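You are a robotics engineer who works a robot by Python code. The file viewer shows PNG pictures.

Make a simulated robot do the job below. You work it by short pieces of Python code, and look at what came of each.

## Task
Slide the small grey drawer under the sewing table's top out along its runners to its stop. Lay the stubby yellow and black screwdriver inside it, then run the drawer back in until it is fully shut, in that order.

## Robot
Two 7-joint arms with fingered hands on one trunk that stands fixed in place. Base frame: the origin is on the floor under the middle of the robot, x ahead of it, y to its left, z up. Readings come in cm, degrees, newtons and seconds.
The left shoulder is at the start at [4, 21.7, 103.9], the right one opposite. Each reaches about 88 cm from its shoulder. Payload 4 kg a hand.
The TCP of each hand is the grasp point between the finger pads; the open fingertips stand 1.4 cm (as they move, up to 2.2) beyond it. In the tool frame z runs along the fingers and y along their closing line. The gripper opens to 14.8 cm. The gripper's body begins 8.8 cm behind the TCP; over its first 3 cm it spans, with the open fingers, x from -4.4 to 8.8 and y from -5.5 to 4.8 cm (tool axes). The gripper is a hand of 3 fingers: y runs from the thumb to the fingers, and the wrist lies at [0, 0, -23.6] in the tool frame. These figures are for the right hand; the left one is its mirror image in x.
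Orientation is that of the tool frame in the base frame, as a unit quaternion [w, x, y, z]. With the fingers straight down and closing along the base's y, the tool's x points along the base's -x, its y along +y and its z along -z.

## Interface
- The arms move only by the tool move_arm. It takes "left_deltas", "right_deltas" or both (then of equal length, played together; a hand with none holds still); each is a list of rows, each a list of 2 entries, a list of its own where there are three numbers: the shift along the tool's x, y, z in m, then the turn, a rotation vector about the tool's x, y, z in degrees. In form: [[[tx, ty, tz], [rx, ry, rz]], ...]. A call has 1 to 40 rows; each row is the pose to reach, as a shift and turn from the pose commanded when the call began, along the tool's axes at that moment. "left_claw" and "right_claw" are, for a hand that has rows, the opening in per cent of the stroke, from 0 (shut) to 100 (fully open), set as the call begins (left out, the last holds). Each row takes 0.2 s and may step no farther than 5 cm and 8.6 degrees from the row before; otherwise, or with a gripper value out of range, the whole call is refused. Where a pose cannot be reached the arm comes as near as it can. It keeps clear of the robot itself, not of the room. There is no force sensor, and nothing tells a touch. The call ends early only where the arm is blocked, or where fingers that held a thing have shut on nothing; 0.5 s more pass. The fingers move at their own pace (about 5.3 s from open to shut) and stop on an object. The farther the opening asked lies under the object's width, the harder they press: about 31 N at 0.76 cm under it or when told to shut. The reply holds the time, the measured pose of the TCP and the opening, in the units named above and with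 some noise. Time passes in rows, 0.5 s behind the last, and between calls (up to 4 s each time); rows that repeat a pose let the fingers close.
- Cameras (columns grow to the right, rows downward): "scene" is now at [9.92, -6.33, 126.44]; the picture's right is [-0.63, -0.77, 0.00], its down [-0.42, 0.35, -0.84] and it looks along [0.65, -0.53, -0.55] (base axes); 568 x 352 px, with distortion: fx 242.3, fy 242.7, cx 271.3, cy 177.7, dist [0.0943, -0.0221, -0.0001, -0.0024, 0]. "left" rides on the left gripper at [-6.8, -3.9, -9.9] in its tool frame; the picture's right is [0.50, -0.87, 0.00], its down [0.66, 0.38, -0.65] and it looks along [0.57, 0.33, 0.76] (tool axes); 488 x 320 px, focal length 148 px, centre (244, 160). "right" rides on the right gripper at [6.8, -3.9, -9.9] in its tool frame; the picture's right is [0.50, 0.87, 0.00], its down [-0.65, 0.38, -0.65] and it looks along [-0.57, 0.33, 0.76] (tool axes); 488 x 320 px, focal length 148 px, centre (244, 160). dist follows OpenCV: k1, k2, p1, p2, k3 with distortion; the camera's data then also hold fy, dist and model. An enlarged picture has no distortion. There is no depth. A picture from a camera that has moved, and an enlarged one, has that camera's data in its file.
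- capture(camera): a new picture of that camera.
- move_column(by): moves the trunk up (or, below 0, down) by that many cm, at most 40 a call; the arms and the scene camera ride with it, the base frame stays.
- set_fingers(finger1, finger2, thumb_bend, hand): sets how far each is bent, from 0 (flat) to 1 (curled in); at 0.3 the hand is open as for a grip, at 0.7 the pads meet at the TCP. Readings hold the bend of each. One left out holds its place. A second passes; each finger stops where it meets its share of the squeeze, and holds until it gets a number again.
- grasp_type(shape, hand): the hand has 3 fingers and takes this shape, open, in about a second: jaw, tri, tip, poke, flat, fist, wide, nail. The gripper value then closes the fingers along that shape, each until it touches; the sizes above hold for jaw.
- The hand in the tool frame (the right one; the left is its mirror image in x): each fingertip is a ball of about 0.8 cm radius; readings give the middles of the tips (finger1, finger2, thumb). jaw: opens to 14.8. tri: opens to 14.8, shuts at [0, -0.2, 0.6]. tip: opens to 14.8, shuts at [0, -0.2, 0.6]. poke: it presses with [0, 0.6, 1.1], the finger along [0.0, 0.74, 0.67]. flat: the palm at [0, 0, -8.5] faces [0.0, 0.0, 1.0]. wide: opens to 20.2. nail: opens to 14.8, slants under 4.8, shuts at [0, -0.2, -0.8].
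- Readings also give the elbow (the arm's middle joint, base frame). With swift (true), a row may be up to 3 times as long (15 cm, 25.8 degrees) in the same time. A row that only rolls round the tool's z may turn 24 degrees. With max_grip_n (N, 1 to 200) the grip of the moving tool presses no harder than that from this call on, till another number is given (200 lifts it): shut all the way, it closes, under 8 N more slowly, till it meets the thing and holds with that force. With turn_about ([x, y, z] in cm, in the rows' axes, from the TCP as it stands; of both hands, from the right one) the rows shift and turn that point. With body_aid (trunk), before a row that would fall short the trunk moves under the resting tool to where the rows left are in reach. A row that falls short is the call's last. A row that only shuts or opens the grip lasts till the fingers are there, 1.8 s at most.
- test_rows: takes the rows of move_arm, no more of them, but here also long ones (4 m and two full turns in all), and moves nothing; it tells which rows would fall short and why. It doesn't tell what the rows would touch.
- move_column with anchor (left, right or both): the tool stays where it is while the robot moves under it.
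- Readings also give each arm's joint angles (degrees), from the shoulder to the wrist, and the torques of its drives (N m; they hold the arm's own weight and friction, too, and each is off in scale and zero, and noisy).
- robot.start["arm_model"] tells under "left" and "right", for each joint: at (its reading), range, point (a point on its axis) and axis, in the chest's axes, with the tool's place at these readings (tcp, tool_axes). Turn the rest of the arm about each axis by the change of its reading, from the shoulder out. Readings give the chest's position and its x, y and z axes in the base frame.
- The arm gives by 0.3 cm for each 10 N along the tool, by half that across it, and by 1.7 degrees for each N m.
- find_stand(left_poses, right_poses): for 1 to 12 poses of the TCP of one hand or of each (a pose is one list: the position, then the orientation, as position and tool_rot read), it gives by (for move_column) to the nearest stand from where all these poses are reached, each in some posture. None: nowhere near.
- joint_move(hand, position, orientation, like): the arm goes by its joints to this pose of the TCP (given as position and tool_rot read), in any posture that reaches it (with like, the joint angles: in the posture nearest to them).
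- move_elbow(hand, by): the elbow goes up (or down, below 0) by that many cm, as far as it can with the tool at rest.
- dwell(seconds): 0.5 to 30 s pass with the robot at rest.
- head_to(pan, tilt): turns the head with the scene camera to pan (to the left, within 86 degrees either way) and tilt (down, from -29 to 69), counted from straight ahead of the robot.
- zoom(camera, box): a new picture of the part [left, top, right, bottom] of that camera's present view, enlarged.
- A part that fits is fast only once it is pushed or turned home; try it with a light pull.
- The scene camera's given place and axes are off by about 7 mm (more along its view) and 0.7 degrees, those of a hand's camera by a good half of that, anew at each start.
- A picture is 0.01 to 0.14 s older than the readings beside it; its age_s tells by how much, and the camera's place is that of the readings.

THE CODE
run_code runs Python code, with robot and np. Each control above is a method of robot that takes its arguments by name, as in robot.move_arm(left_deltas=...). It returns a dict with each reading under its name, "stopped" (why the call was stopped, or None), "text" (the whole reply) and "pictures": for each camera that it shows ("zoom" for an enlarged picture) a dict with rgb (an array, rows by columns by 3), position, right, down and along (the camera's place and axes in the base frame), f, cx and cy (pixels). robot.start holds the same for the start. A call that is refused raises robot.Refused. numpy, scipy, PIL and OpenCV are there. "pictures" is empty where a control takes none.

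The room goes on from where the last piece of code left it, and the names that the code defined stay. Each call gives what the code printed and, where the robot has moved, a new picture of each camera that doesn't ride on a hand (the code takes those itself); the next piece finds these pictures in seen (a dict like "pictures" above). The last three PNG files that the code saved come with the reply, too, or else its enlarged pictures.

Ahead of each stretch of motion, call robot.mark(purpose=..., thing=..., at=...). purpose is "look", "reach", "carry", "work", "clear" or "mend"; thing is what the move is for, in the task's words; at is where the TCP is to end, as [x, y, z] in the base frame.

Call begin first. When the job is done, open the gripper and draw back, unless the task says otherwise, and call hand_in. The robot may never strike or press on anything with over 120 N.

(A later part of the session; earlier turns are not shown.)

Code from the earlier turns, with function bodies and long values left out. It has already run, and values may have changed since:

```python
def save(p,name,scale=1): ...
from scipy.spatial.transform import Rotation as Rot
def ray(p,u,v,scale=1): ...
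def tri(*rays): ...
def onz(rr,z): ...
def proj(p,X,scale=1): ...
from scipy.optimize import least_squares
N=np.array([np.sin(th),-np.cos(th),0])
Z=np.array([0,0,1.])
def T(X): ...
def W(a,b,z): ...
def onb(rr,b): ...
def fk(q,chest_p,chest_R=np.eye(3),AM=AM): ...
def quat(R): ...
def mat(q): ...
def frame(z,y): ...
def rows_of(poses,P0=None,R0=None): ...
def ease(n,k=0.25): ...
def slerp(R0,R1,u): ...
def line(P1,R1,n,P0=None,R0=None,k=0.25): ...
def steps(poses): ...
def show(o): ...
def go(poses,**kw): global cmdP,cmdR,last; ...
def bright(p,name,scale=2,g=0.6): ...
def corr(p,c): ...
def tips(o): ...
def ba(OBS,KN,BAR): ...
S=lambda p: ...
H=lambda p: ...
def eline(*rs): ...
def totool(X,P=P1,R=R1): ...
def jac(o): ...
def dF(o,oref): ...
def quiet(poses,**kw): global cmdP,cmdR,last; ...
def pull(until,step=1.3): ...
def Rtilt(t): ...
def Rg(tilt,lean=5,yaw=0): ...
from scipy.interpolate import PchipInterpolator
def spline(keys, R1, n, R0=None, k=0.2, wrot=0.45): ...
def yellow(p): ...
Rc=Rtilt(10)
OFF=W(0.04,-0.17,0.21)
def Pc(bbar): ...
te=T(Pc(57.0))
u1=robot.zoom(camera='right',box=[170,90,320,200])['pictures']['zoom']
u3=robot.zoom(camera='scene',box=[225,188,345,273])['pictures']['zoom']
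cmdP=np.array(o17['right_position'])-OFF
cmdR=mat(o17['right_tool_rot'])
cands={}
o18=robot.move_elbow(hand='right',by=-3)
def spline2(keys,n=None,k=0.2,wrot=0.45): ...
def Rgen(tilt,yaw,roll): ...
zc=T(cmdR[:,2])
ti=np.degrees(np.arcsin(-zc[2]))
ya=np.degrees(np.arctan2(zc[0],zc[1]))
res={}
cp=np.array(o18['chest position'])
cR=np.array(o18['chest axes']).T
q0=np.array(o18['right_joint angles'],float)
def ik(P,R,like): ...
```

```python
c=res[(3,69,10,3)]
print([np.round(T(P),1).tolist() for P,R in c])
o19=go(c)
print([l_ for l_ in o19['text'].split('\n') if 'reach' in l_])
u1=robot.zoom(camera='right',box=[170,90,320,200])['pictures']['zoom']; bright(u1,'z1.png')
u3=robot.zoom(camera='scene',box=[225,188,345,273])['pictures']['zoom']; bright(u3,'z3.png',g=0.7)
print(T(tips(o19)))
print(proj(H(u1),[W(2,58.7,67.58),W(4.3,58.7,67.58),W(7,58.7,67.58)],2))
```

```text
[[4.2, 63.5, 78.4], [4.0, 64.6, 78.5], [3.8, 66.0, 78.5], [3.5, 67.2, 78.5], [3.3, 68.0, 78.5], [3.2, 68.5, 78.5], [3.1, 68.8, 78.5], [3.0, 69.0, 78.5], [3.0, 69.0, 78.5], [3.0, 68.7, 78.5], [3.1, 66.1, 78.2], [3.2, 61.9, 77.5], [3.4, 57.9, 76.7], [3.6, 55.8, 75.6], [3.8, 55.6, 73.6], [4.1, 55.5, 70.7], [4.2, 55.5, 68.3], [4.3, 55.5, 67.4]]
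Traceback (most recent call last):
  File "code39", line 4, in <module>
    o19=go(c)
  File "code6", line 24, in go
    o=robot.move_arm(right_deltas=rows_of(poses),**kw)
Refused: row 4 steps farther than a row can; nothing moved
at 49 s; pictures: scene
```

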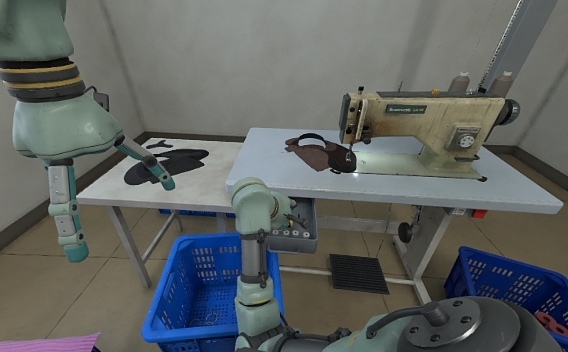

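```python
def resample(keys,dmax=3.0,amax=7.5):
    d=[(cmdP,cmdR)]+spline2(keys,n=400,k=0.001)
    L=np.r_[0,np.cumsum([np.hypot(np.linalg.norm(b[0]-a[0])/dmax,np.degrees(Rot.from_matrix(a[1].T@b[1]).magnitude())/amax) for a,b in zip(d,d[1:])])]
    n=int(np.ceil(L[-1]))+1
    return [d[int(np.clip(np.searchsorted(L,u*L[-1]),0,400))] for u in ease(n,0.12)]
for key in [(3,69,10,3),(3,70,10,3),(3,71,12,0),(1,71,15,3),(1,73,15,3)]:
    a,b,tilt,yaw=key
    c=resample([(W(a,b,78.5),Rgen(tilt,yaw,8)),(W((a+4.3)/2,55.8,75.5),Rgen(10,yaw/3,0)),(W(*te),Rc)])
    t=robot.test_rows(right_deltas=rows_of(c+[(Pc(b_),Rc) for b_ in (60,65,70,75,81)]))['text'].split('\n')[0]
    print(key,len(c),steps(c),t[:120])
    if t.startswith('every'):
        o19=go(c)
        print([l_ for l_ in o19['text'].split('\n') if 'reach' in l_])
        u1=robot.zoom(camera='right',box=[170,90,320,200])['pictures']['zoom']; bright(u1,'z1.png')
        u3=robot.zoom(camera='scene',box=[225,188,345,273])['pictures']['zoom']; bright(u3,'z3.png',g=0.7)
        print(T(tips(o19)))
        print(proj(H(u1),[W(2,58.7,67.58),W(4.3,58.7,67.58),W(7,58.7,67.58)],2))
        break
```

```text
(3, 69, 10, 3) 17 (np.float64(3.0139319337519983), np.float64(7.364500803491527)) every row is in reach
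t 49.2 stopped stopped in row 1 (right hand): the arm was blocked (arm near the robot's body); the commanded pose is now the measured one T [ 4.3  62.84 78.66] cmd [ 4.31 55.5  67.43] err [-0.01  7.34 11.23] rot err [-28.7   30.74  42.45]
  right_gripper_width 0.0
  right_bend [0.7, 0.7, 0.7]
  right_fingertips [[0.54, 0.3, 0.72], [-0.62, 0.32, 0.67], [0.03, -0.85, 0.59]]
  right_joint angles [31.5, -8.3, 17.1, 120.3, 79.0, 133.1, 2.8]
  right_joint torques [13.64, 0.23, -1.76, 3.78, -0.04, -0.45, -0.08]
  chest position [0.48, 0.01, 103.82]
  elbow T [ 5.92 30.09 74.55]
clock: 49.2
left_position: [45.05, -4.74, 103.66]
left_tool_rot: [0.0, 0.0, 1.0, 0.001]
left_gripper_width: 14.8
left_shape: jaw
left_bend: [0.3, 0.3, 0.3]
left_fingertips: [[-7.09, 4.05, 0.61], [7.09, 4.15, 0.47], [0.01, -8.19, 0.61]]
left_joint angles: [121.0, 4.0, -91.2, 78.6, -100.6, 119.6, -54.5]
left_joint torques: [17.3, 2.48, 5.88, -1.6, 0.07, -0.14, 0.05]
left_elbow: [35.22, 21.13, 122.56]
right_position: [47.26, -41.64, 78.66]
right_tool_rot: [0.171, 0.092, 0.922, -0.334]
right_gripper_width: 0.0
right_shape: jaw
right_bend: [0.7, 0.7, 0.7]
right_fingertips: [[0.54, 0.3, 0.72], [-0.62, 0.32, 0.67], [0.03, -0.85, 0.59]]
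right_joint angles: [31.5, -8.3, 17.1, 120.3, 79.0, 133.1, 2.8]
right_joint torques: [13.64, 0.23, -1.76, 3.78, -0.04, -0.45, -0.08]
right_elbow: [25.37, -17.22, 74.55]
right joints allow a turn about the tool's z of: [20.0, -120.0]
trunk travel left (down, up): [-20.8, 29.8]
chest position: [0.48, 0.01, 103.82]
chest axes: [[1.0, 0.0, -0.0043], [0.0, 1.0, 0.0007], [0.0043, -0.0007, 1.0]]
head pan, tilt: [-39.4, 33.0]
stopped in row 1 (right hand): the arm was blocked (arm near the robot's body); the commanded pose is now the measured one
[]
[[ 3.99 62.83 77.76]
 [ 4.74 63.59 78.23]
 [ 3.5  63.49 78.72]]
[[1027.54   -5.48]
 [1037.3   129.72]
 [1047.41  269.75]]
at 49 s; pictures: scene, z1.png, z3.png
```

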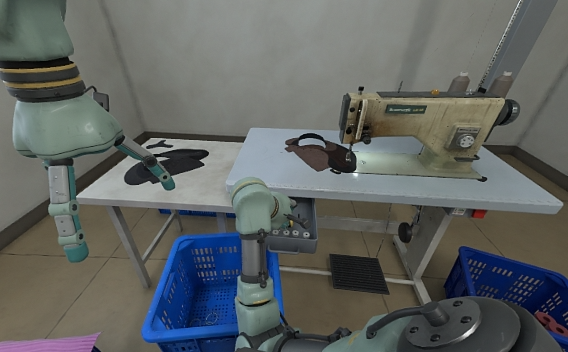

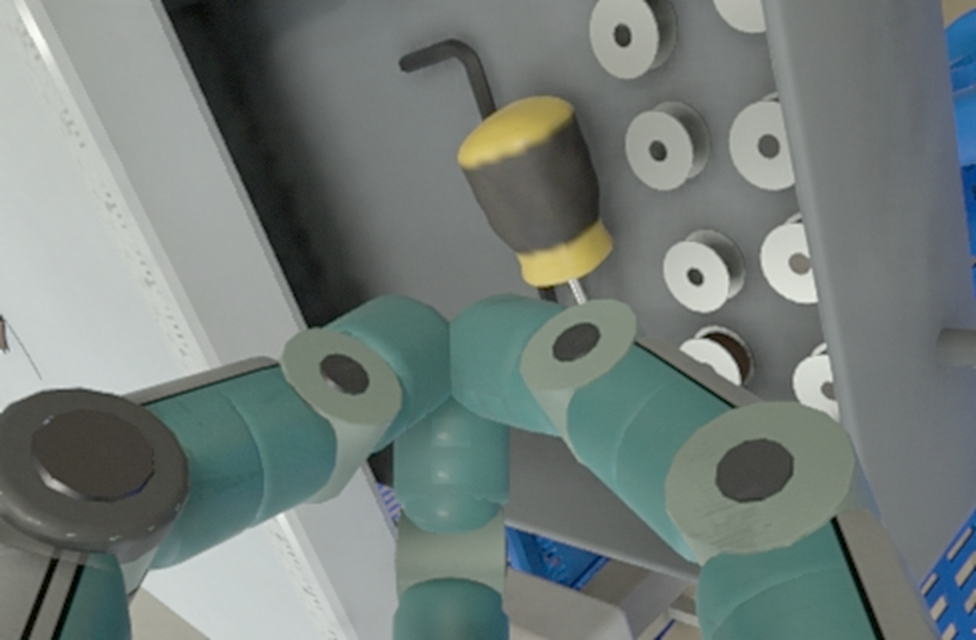

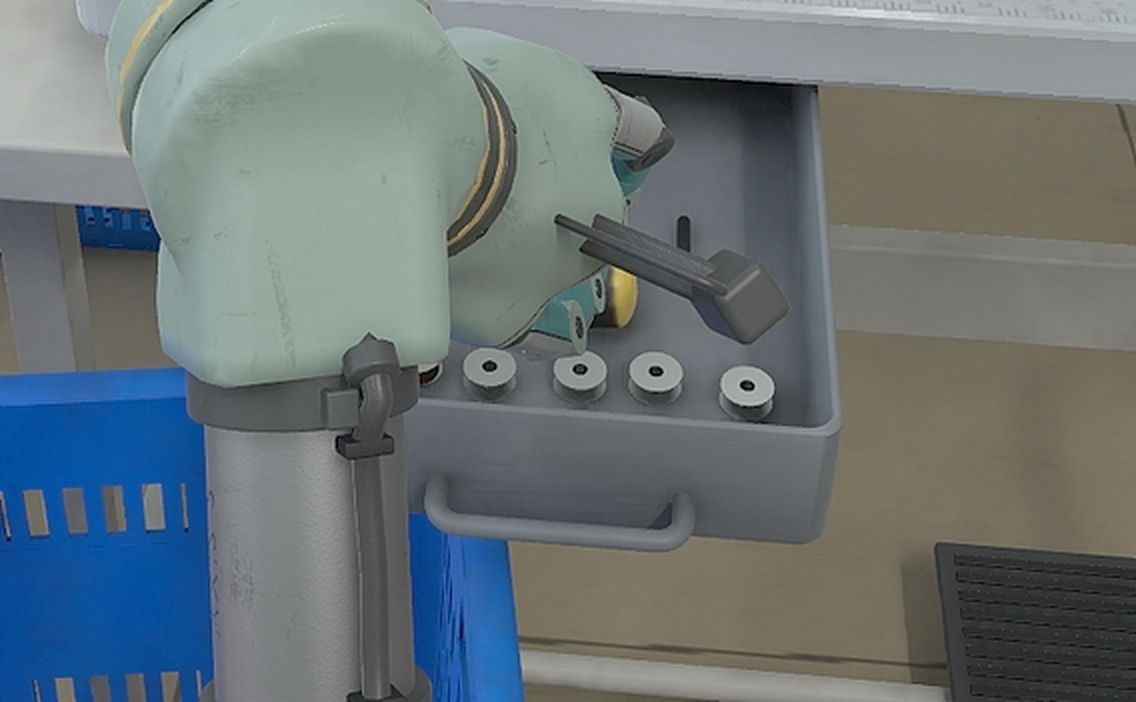

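```python
cmdP=np.array(o19['right_position'])-OFF;cmdR=mat(o19['right_tool_rot'])
q0=np.array(o19['right_joint angles'],float)
def ik2(P,R,like,q2):
    def f(q):
        p,r,_=fk(q,cp,cR);return np.r_[p-P,np.degrees(Rot.from_matrix(R.T@r).as_rotvec()),q[1]-q2]
    return least_squares(f,np.array(like,float)).x
tgt,Rt=W(4.3,55.3,76.5),Rtilt(12)
for q2 in (10,14):
    q1=ik2(tgt,Rt,[-10,8,-5,125,85,75,48],q2);print(q1)
    for u in np.linspace(0,1,7):
        p,r_,pts=fk(q0+(q1-q0)*u,cp,cR);print('  tcp',T(p),'wrist',T(pts[5]),'elbow',pts[3])
```

```text
[ -7.16  10.   -11.56 134.85  98.32  91.64  21.75]
  tcp [ 4.31 62.51 79.06] wrist [10.7  47.35 95.94] elbow [ 25.47 -17.09  74.48]
  tcp [ 2.32 62.43 78.9 ] wrist [10.13 45.5  93.33] elbow [ 22.15 -18.79  72.15]
  tcp [ 1.23 62.04 78.87] wrist [ 9.45 43.38 90.7 ] elbow [ 18.54 -20.49  70.26]
  tcp [ 1.02 61.25 78.78] wrist [ 8.57 40.97 88.12] elbow [ 14.7  -22.19  68.85]
  tcp [ 1.59 59.95 78.42] wrist [ 7.44 38.29 85.65] elbow [ 10.69 -23.88  67.95]
  tcp [ 2.76 58.01 77.67] wrist [ 6.02 35.37 83.38] elbow [  6.59 -25.57  67.59]
  tcp [ 4.3 55.3 76.5] wrist [ 4.3  32.24 81.4 ] elbow [  2.49 -27.25  67.77]
[ -6.2   14.   -14.91 134.86  96.12  97.12  22.5 ]
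  tcp [ 4.31 62.51 79.06] wrist [10.7  47.35 95.94] elbow [ 25.47 -17.09  74.48]
  tcp [ 2.34 62.55 79.17] wrist [10.16 45.55 93.51] elbow [ 22.26 -19.19  72.18]
  tcp [ 1.3  62.22 79.32] wrist [ 9.52 43.46 90.98] elbow [ 18.74 -21.28  70.33]
  tcp [ 1.14 61.44 79.28] wrist [ 8.69 41.06 88.41] elbow [ 14.98 -23.37  68.98]
  tcp [ 1.73 60.1  78.87] wrist [ 7.58 38.37 85.89] elbow [ 11.07 -25.46  68.17]
  tcp [ 2.88 58.09 77.95] wrist [ 6.13 35.42 83.51] elbow [  7.08 -27.53  67.9 ]
  tcp [ 4.3 55.3 76.5] wrist [ 4.3  32.24 81.4 ] elbow [  3.1  -29.58  68.2 ]
at 49 s; pictures: none, as the robot has not moved
```

```python
o20=robot.joint_move(hand='right',position=tgt.tolist(),orientation=quat(Rt),like=q1.tolist())
cmdP=np.array(o20['right_position'])-OFF;cmdR=mat(o20['right_tool_rot']);last=o20
show(o20);print([l_ for l_ in o20['text'].split('\n') if not l_.startswith(('left','right_'))])
c=line(W(*te),Rc,6)
print(robot.test_rows(right_deltas=rows_of(c+[(Pc(b_),Rc) for b_ in (60,65,70,75,81)]))['text'])
```

```text
t 52.1 stopped None T [ 4.33 55.29 76.52] cmd [ 4.29 55.46 76.31] err [ 0.04 -0.17  0.21] rot err [0. 0. 0.]
  right_gripper_width 0.0
  right_bend [0.7, 0.7, 0.7]
  right_fingertips [[0.54, 0.3, 0.72], [-0.62, 0.32, 0.67], [0.03, -0.85, 0.59]]
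  right_joint angles [17.4, 43.5, -55.9, 135.5, 66.8, 158.3, 11.9]
  right_joint torques [7.03, 6.06, 4.3, 3.58, -0.69, -0.8, -0.05]
  chest position [0.35, -0.16, 103.85]
  elbow T [-21.52  41.93  77.42]
['clock: 52.1', 'trunk travel left (down, up): [-20.8, 29.8]', 'chest position: [0.35, -0.16, 103.85]', 'chest axes: [[1.0, 0.0, -0.0036], [0.0, 1.0, 0.0014], [0.0036, -0.0014, 1.0]]', 'head pan, tilt: [-39.4, 33.0]']
every row is in reach
right fingertips at the last pose, as now bent (base frame): [[58.9, -54.2, 67.1], [59.7, -53.4, 67.1], [59.4, -53.9, 68.2]]
at 52 s; pictures: scene
```

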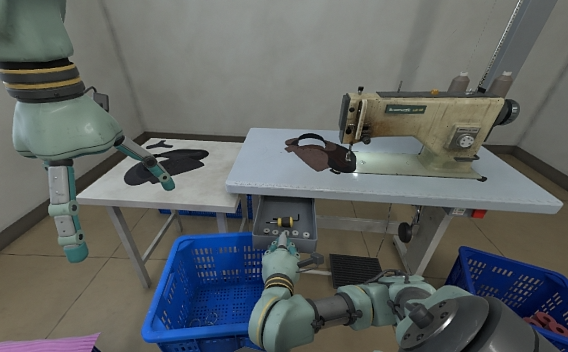

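```python
o21=go(c)
print([l_ for l_ in o21['text'].split('\n') if 'reach' in l_])
u1=robot.zoom(camera='right',box=[170,90,320,200])['pictures']['zoom']; bright(u1,'z1.png')
u3=robot.zoom(camera='scene',box=[225,188,345,273])['pictures']['zoom']; bright(u3,'z3.png',g=0.7)
print(T(tips(o21)))
print(proj(H(u1),[W(2,58.7,67.58),W(4.3,58.7,67.58),W(7,58.7,67.58)],2))
```

```text
t 53.8 stopped None T [ 4.29 55.36 67.53] cmd [ 4.31 55.5  67.43] err [-0.02 -0.14  0.1 ] rot err [-0.27  0.14  0.2 ]
  right_gripper_width 0.0
  right_bend [0.7, 0.7, 0.7]
  right_fingertips [[0.67, 0.25, 0.64], [-0.77, 0.3, 0.59], [0.03, -0.85, 0.59]]
  right_joint angles [13.4, 41.7, -62.1, 119.4, 78.1, 140.2, 42.6]
  right_joint torques [6.48, 7.08, 3.83, 4.07, -0.58, -0.55, -0.03]
  chest position [0.35, -0.15, 103.87]
  elbow T [-22.34  39.82  75.77]
[]
[[ 3.62 55.94 67.17]
 [ 5.06 55.89 67.13]
 [ 4.26 56.09 68.26]]
[[490.99 169.73]
 [423.8  276.41]
 [358.38 380.28]]
at 54 s; pictures: scene, z1.png, z3.png
```

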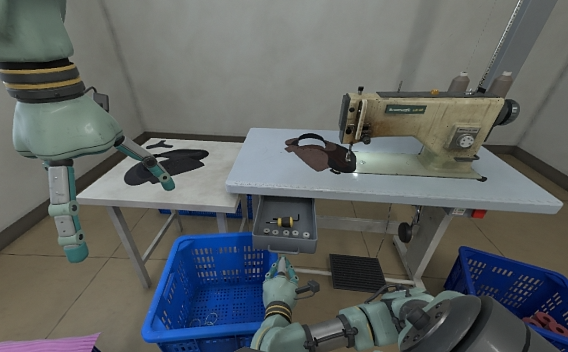

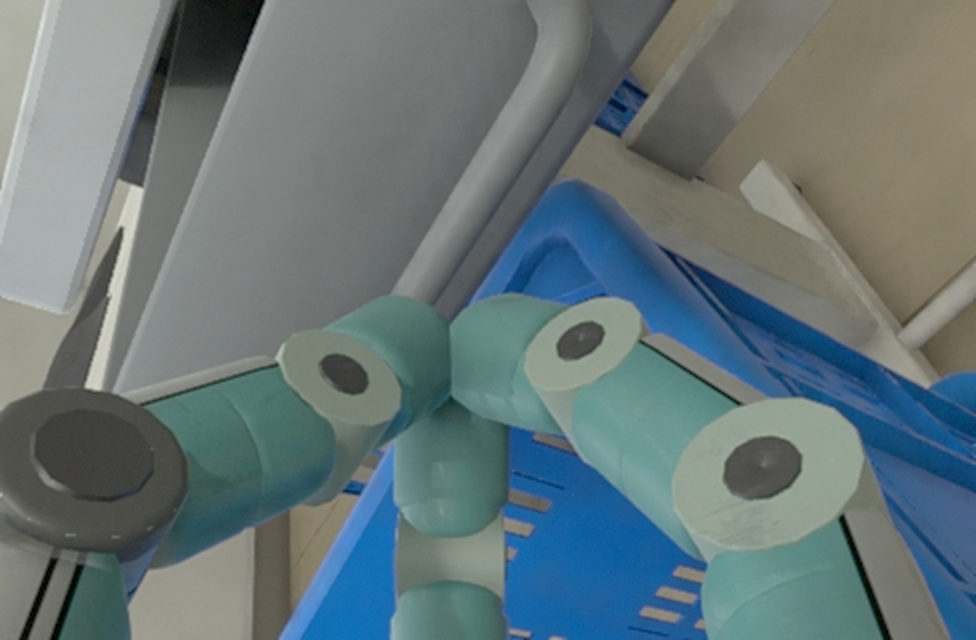

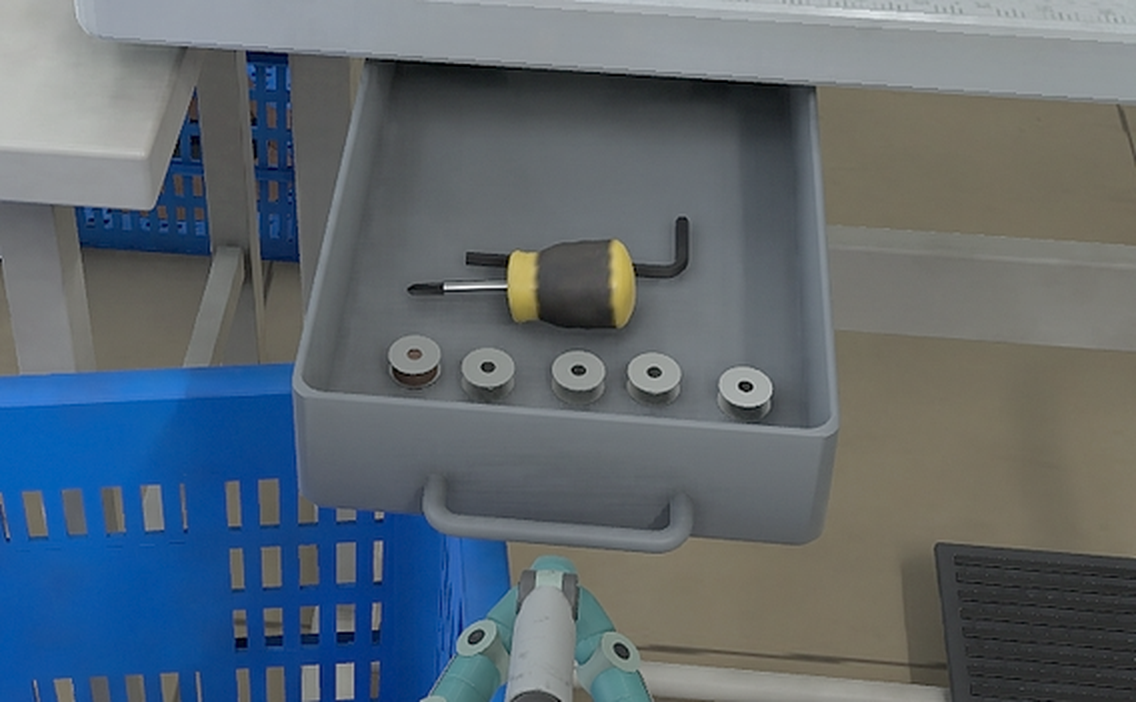

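```python
robot.mark(purpose='work',thing='small grey drawer: run it in until shut',at=(Pc(80.6)+OFF).tolist())
v=np.r_[0.4,0.55,0.5,0.45,0.55,0.75,1.0,1.2,[1.35]*10,1.2,1.0,0.7,0.45,0.2]
bs=57.0+np.cumsum(v)/v.sum()*(79.6-57.0)
o22=go([(Pc(b)+Z*0.08,Rc) for b in bs])
print([l_ for l_ in o22['text'].split('\n') if 'reach' in l_])
u1=robot.zoom(camera='right',box=[150,70,330,200])['pictures']['zoom']; bright(u1,'z1.png')
u3=robot.zoom(camera='scene',box=[255,185,320,225])['pictures']['zoom']; bright(u3,'z3.png',g=0.8)
pts=[W(-0.11,82.63,67.62),W(8.8,82.59,67.65),W(2,80.61,67.64)]
print(proj(H(u1),pts,2),proj(S(u3),pts,2))
```

```text
t 58.7 stopped None T [ 4.26 77.71 67.63] cmd [ 4.31 78.1  67.51] err [-0.05 -0.38  0.12] rot err [-0.27  0.14  0.2 ]
  right_gripper_width 0.08
  right_bend [0.7, 0.71, 0.69]
  right_fingertips [[0.61, 0.19, 0.65], [-0.55, 0.2, 0.63], [-0.04, -0.88, 0.58]]
  right_joint angles [34.6, 51.0, -65.5, 88.0, 125.5, 93.5, 82.3]
  right_joint torques [12.63, 9.31, 6.45, 1.86, -0.61, -0.17, -0.02]
  chest position [0.39, -0.18, 103.8]
  elbow T [-20.21  47.86  83.67]
[]
[[565.54 106.02]
 [373.22 425.08]
 [524.43 253.56]] [[773.15 301.61]
 [362.46 271.83]
 [672.16 353.84]]
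at 59 s; pictures: scene, z1.png, z3.png
```

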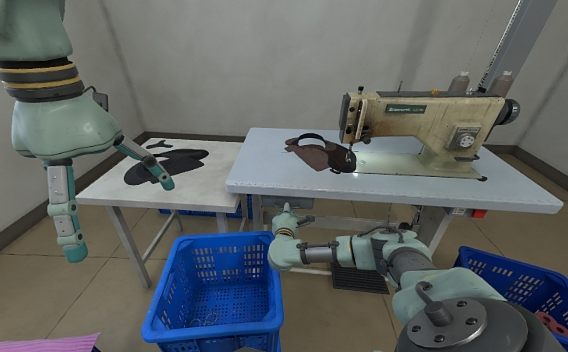

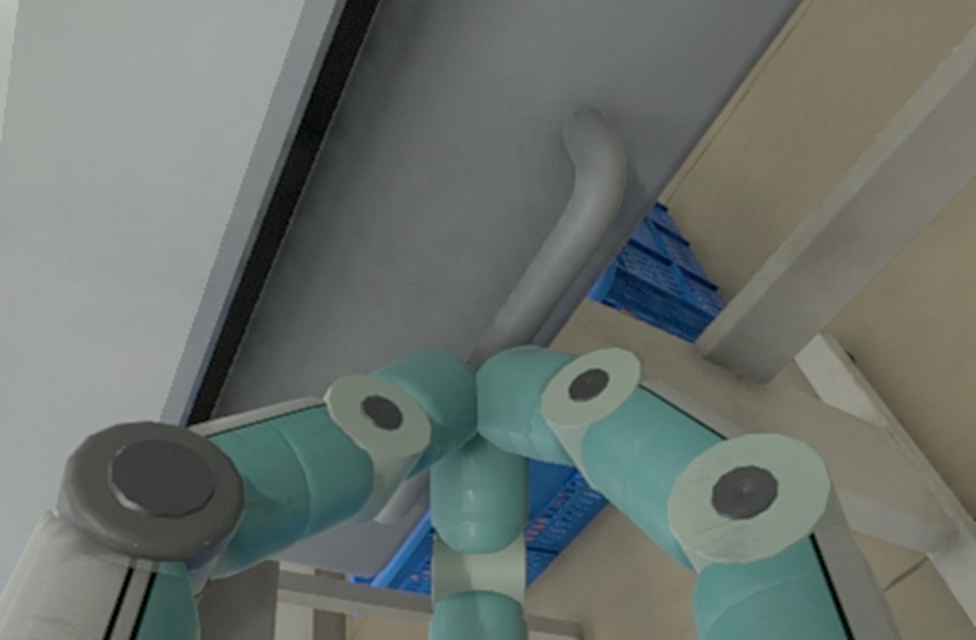

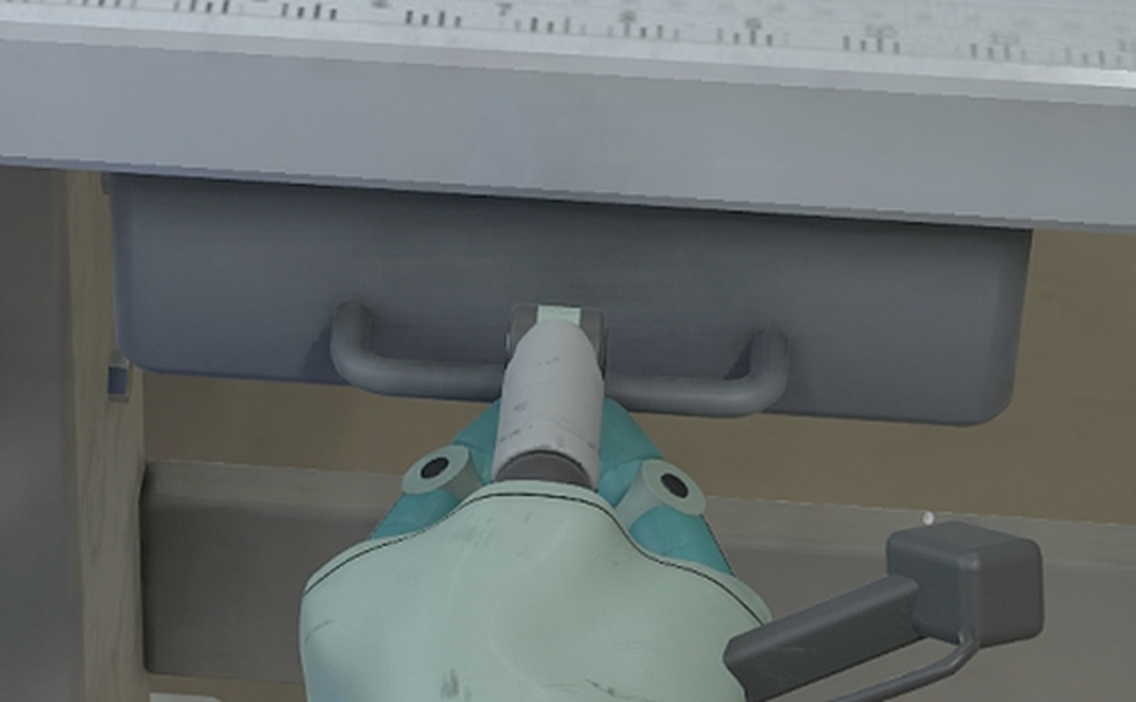

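```python
print(T(onz(ray(S(u3),960,424,2),65.8))-T(onz(ray(S(u3),960,384,2),65.8)))
o23=go(line(cmdP+N*1.65,Rc,4))
print(dF(o23,o22))
u1=robot.zoom(camera='right',box=[150,70,330,200])['pictures']['zoom']; bright(u1,'z1.png')
u4=robot.zoom(camera='scene',box=[255,185,320,225])['pictures']['zoom']; bright(u4,'z3.png',g=0.8)
print(proj(H(u1),pts,2),proj(S(u4),pts,2))
```

```text
[ 0.03 -1.33  0.  ]
t 59.9 stopped None T [ 4.3  79.08 67.56] cmd [ 4.31 79.75 67.51] err [-0.01 -0.67  0.05] rot err [-0.56  0.12  0.14]
  right_gripper_width 0.12
  right_bend [0.7, 0.71, 0.69]
  right_fingertips [[0.61, 0.19, 0.65], [-0.62, 0.21, 0.51], [-0.04, -0.88, 0.58]]
  right_joint angles [35.3, 50.6, -64.9, 84.8, 127.3, 89.7, 83.8]
  right_joint torques [13.96, 11.32, 7.9, 0.26, -0.77, -0.19, -0.06]
  chest position [0.32, -0.12, 103.8]
  elbow T [-19.82  48.17  83.97]
[-0.16  6.84 -0.39]
[[581.26 134.92]
 [372.16 465.29]
 [536.76 296.14]] [[772.92 302.87]
 [362.63 273.1 ]
 [672.04 354.99]]
at 60 s; pictures: scene, z1.png, z3.png
```

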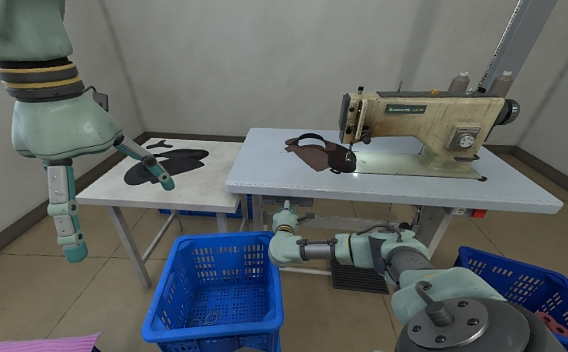

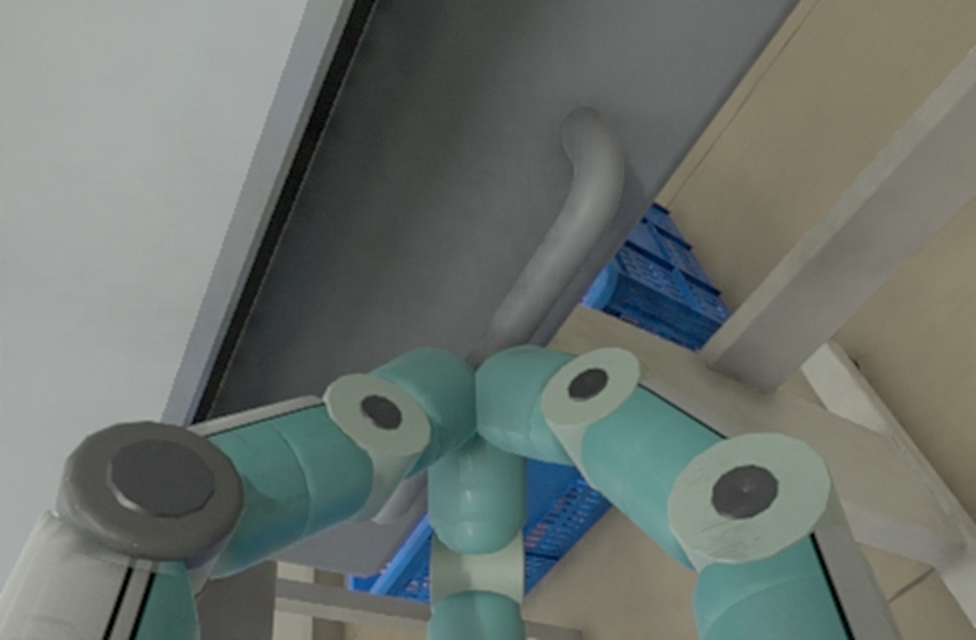

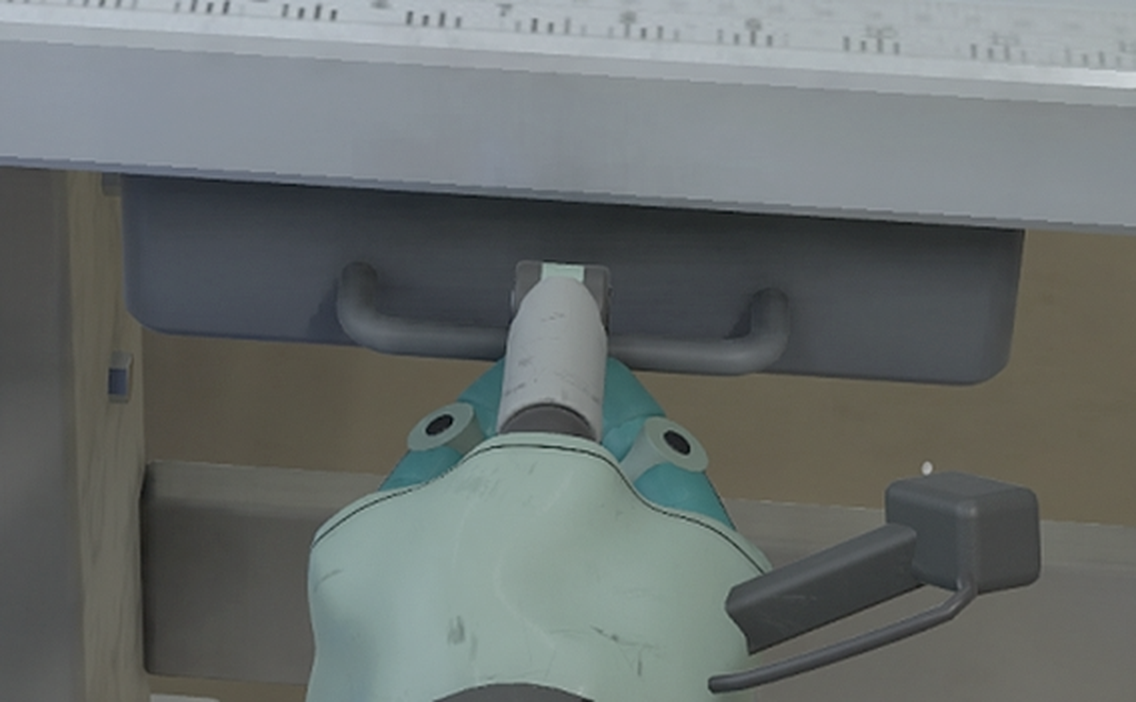

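```python
t0_=T(cmdP)
c=spline([list(t0_)+[0],[4.3,74,67.9,0.1],[3,64,75,1]],Rtilt(10),11)
t=robot.test_rows(right_deltas=rows_of(c))['text'];print(t,[np.round(T(P),1).tolist() for P,R in c])
if t.startswith('every'):
    robot.mark(purpose='clear',thing='small grey drawer',at=c[-1][0].tolist())
    o24=go(c,right_claw=70)
    u5=robot.zoom(camera='scene',box=[255,185,320,225])['pictures']['zoom']; bright(u5,'z3.png',g=0.8)
    sc9=robot.capture(camera='scene')['pictures']['scene']; save(sc9,'a.png',2.5)
    r9=robot.capture(camera='right')['pictures']['right']; bright(r9,'r.png',g=0.7)
    print(proj(H(r9),pts,2))
```

```text
every row is in reach
right fingertips at the last pose, as now bent (base frame): [[46.9, -44.1, 74.9], [47.8, -43.2, 74.9], [47.6, -43.8, 75.9]] [[4.3, 79.0, 67.5], [4.3, 77.3, 67.6], [4.3, 75.4, 67.7], [4.3, 73.6, 68.0], [4.2, 71.9, 68.4], [4.1, 70.3, 69.2], [3.9, 68.6, 70.2], [3.7, 67.1, 71.5], [3.4, 65.6, 73.0], [3.1, 64.5, 74.4], [3.0, 64.0, 75.0]]
t 62.5 stopped None T [ 2.92 63.87 75.19] cmd [ 3. 64. 75.] err [-0.08 -0.13  0.19] rot err [-0.56  0.12  0.14]
  right_gripper_width 10.52
  right_bend [0.42, 0.42, 0.42]
  right_fingertips [[5.24, 3.03, 0.6], [-5.12, 2.94, 0.63], [0.02, -6.0, 0.62]]
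  right_joint angles [28.0, 55.2, -64.1, 124.4, 98.8, 136.4, 47.2]
  right_joint torques [9.31, 8.87, 5.91, 3.42, -0.78, -0.37, -0.11]
  chest position [0.38, -0.18, 103.84]
  elbow T [-24.15  46.78  84.25]
[[540.89 174.93]
 [491.16 251.04]
 [532.82 204.64]]
at 63 s; pictures: scene, z3.png, a.png, r.png
```

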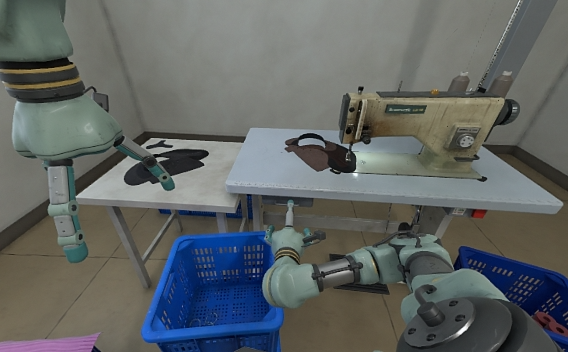

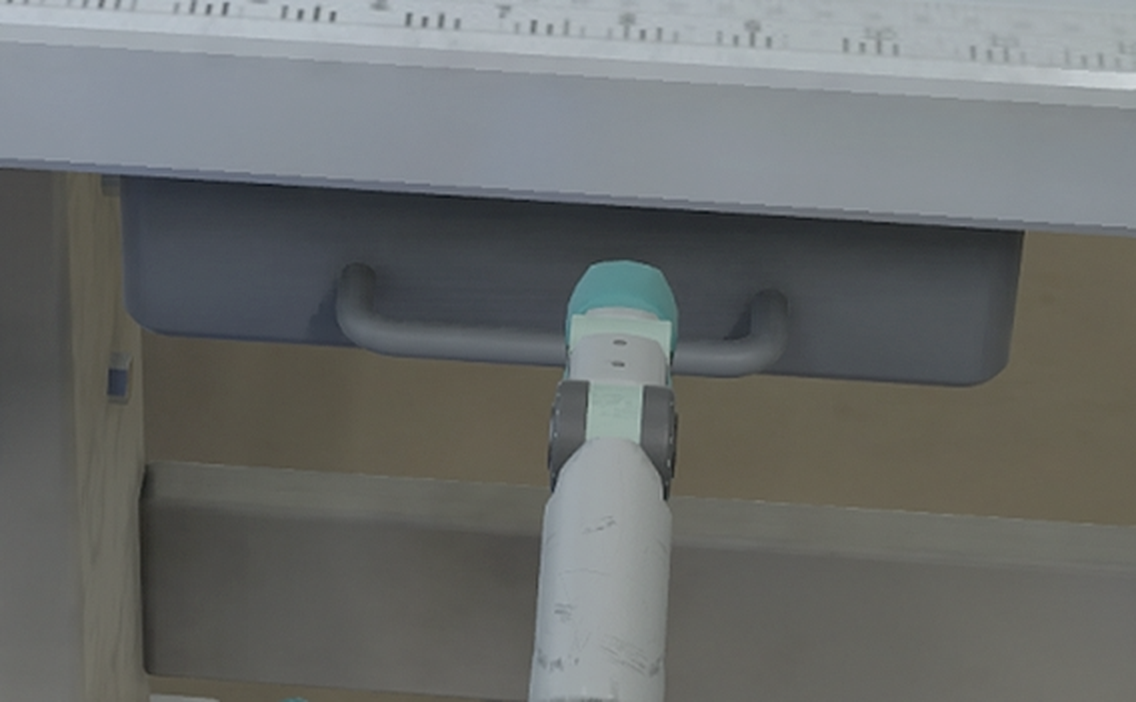

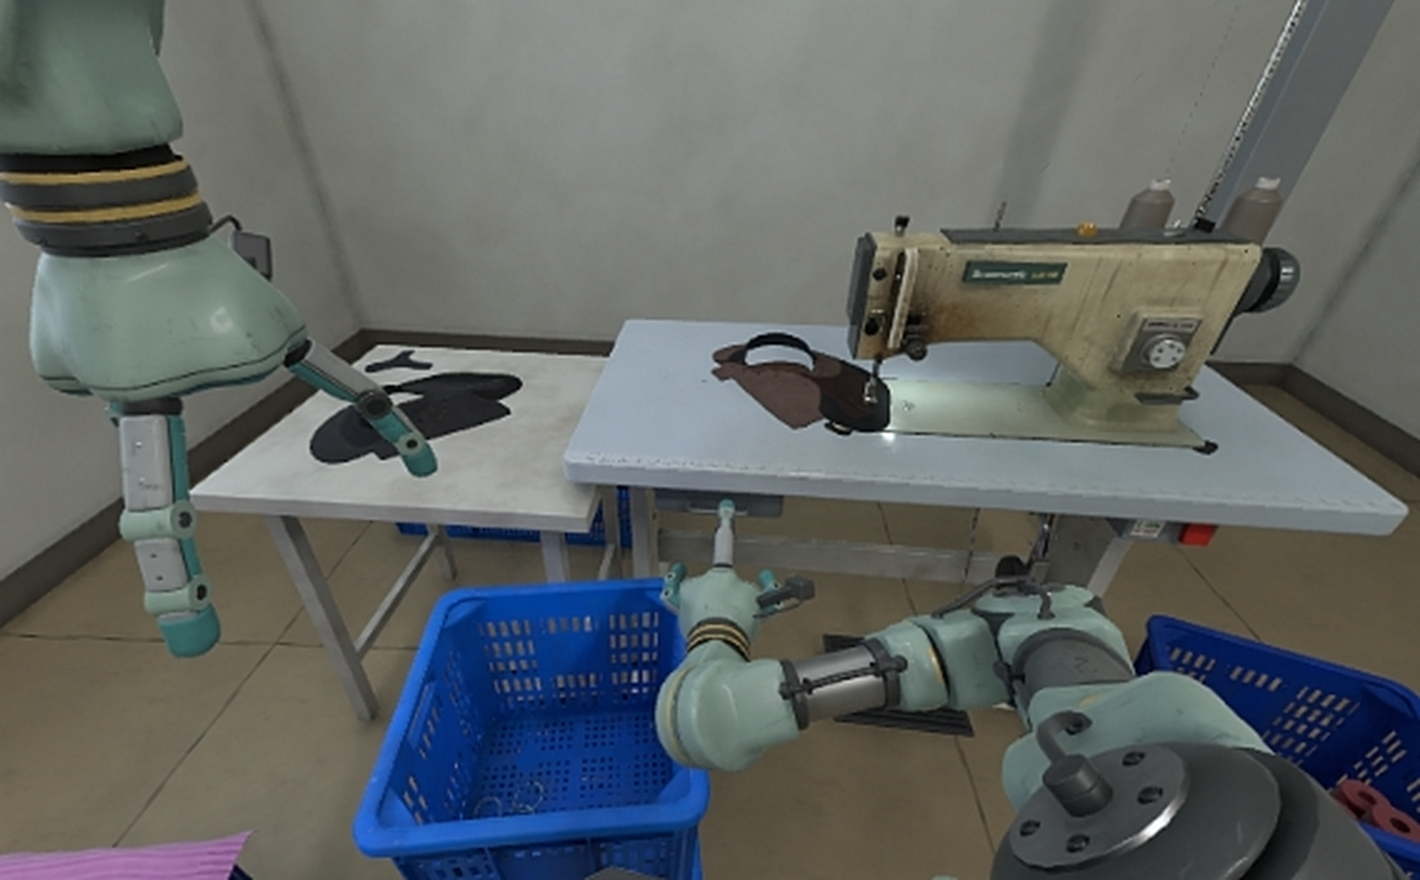

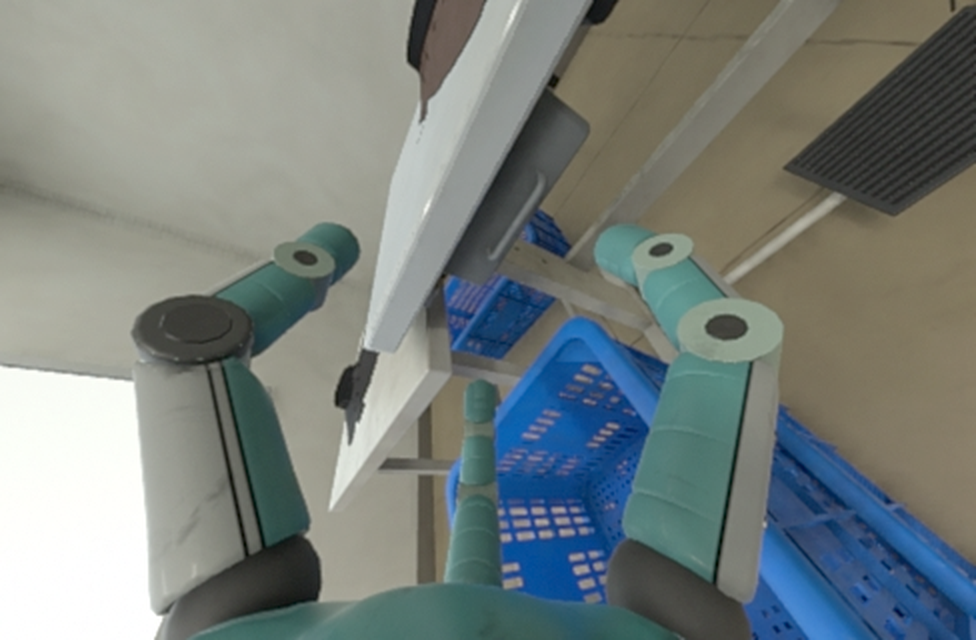

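Request:
hand_in()

```text
Handed in.
```

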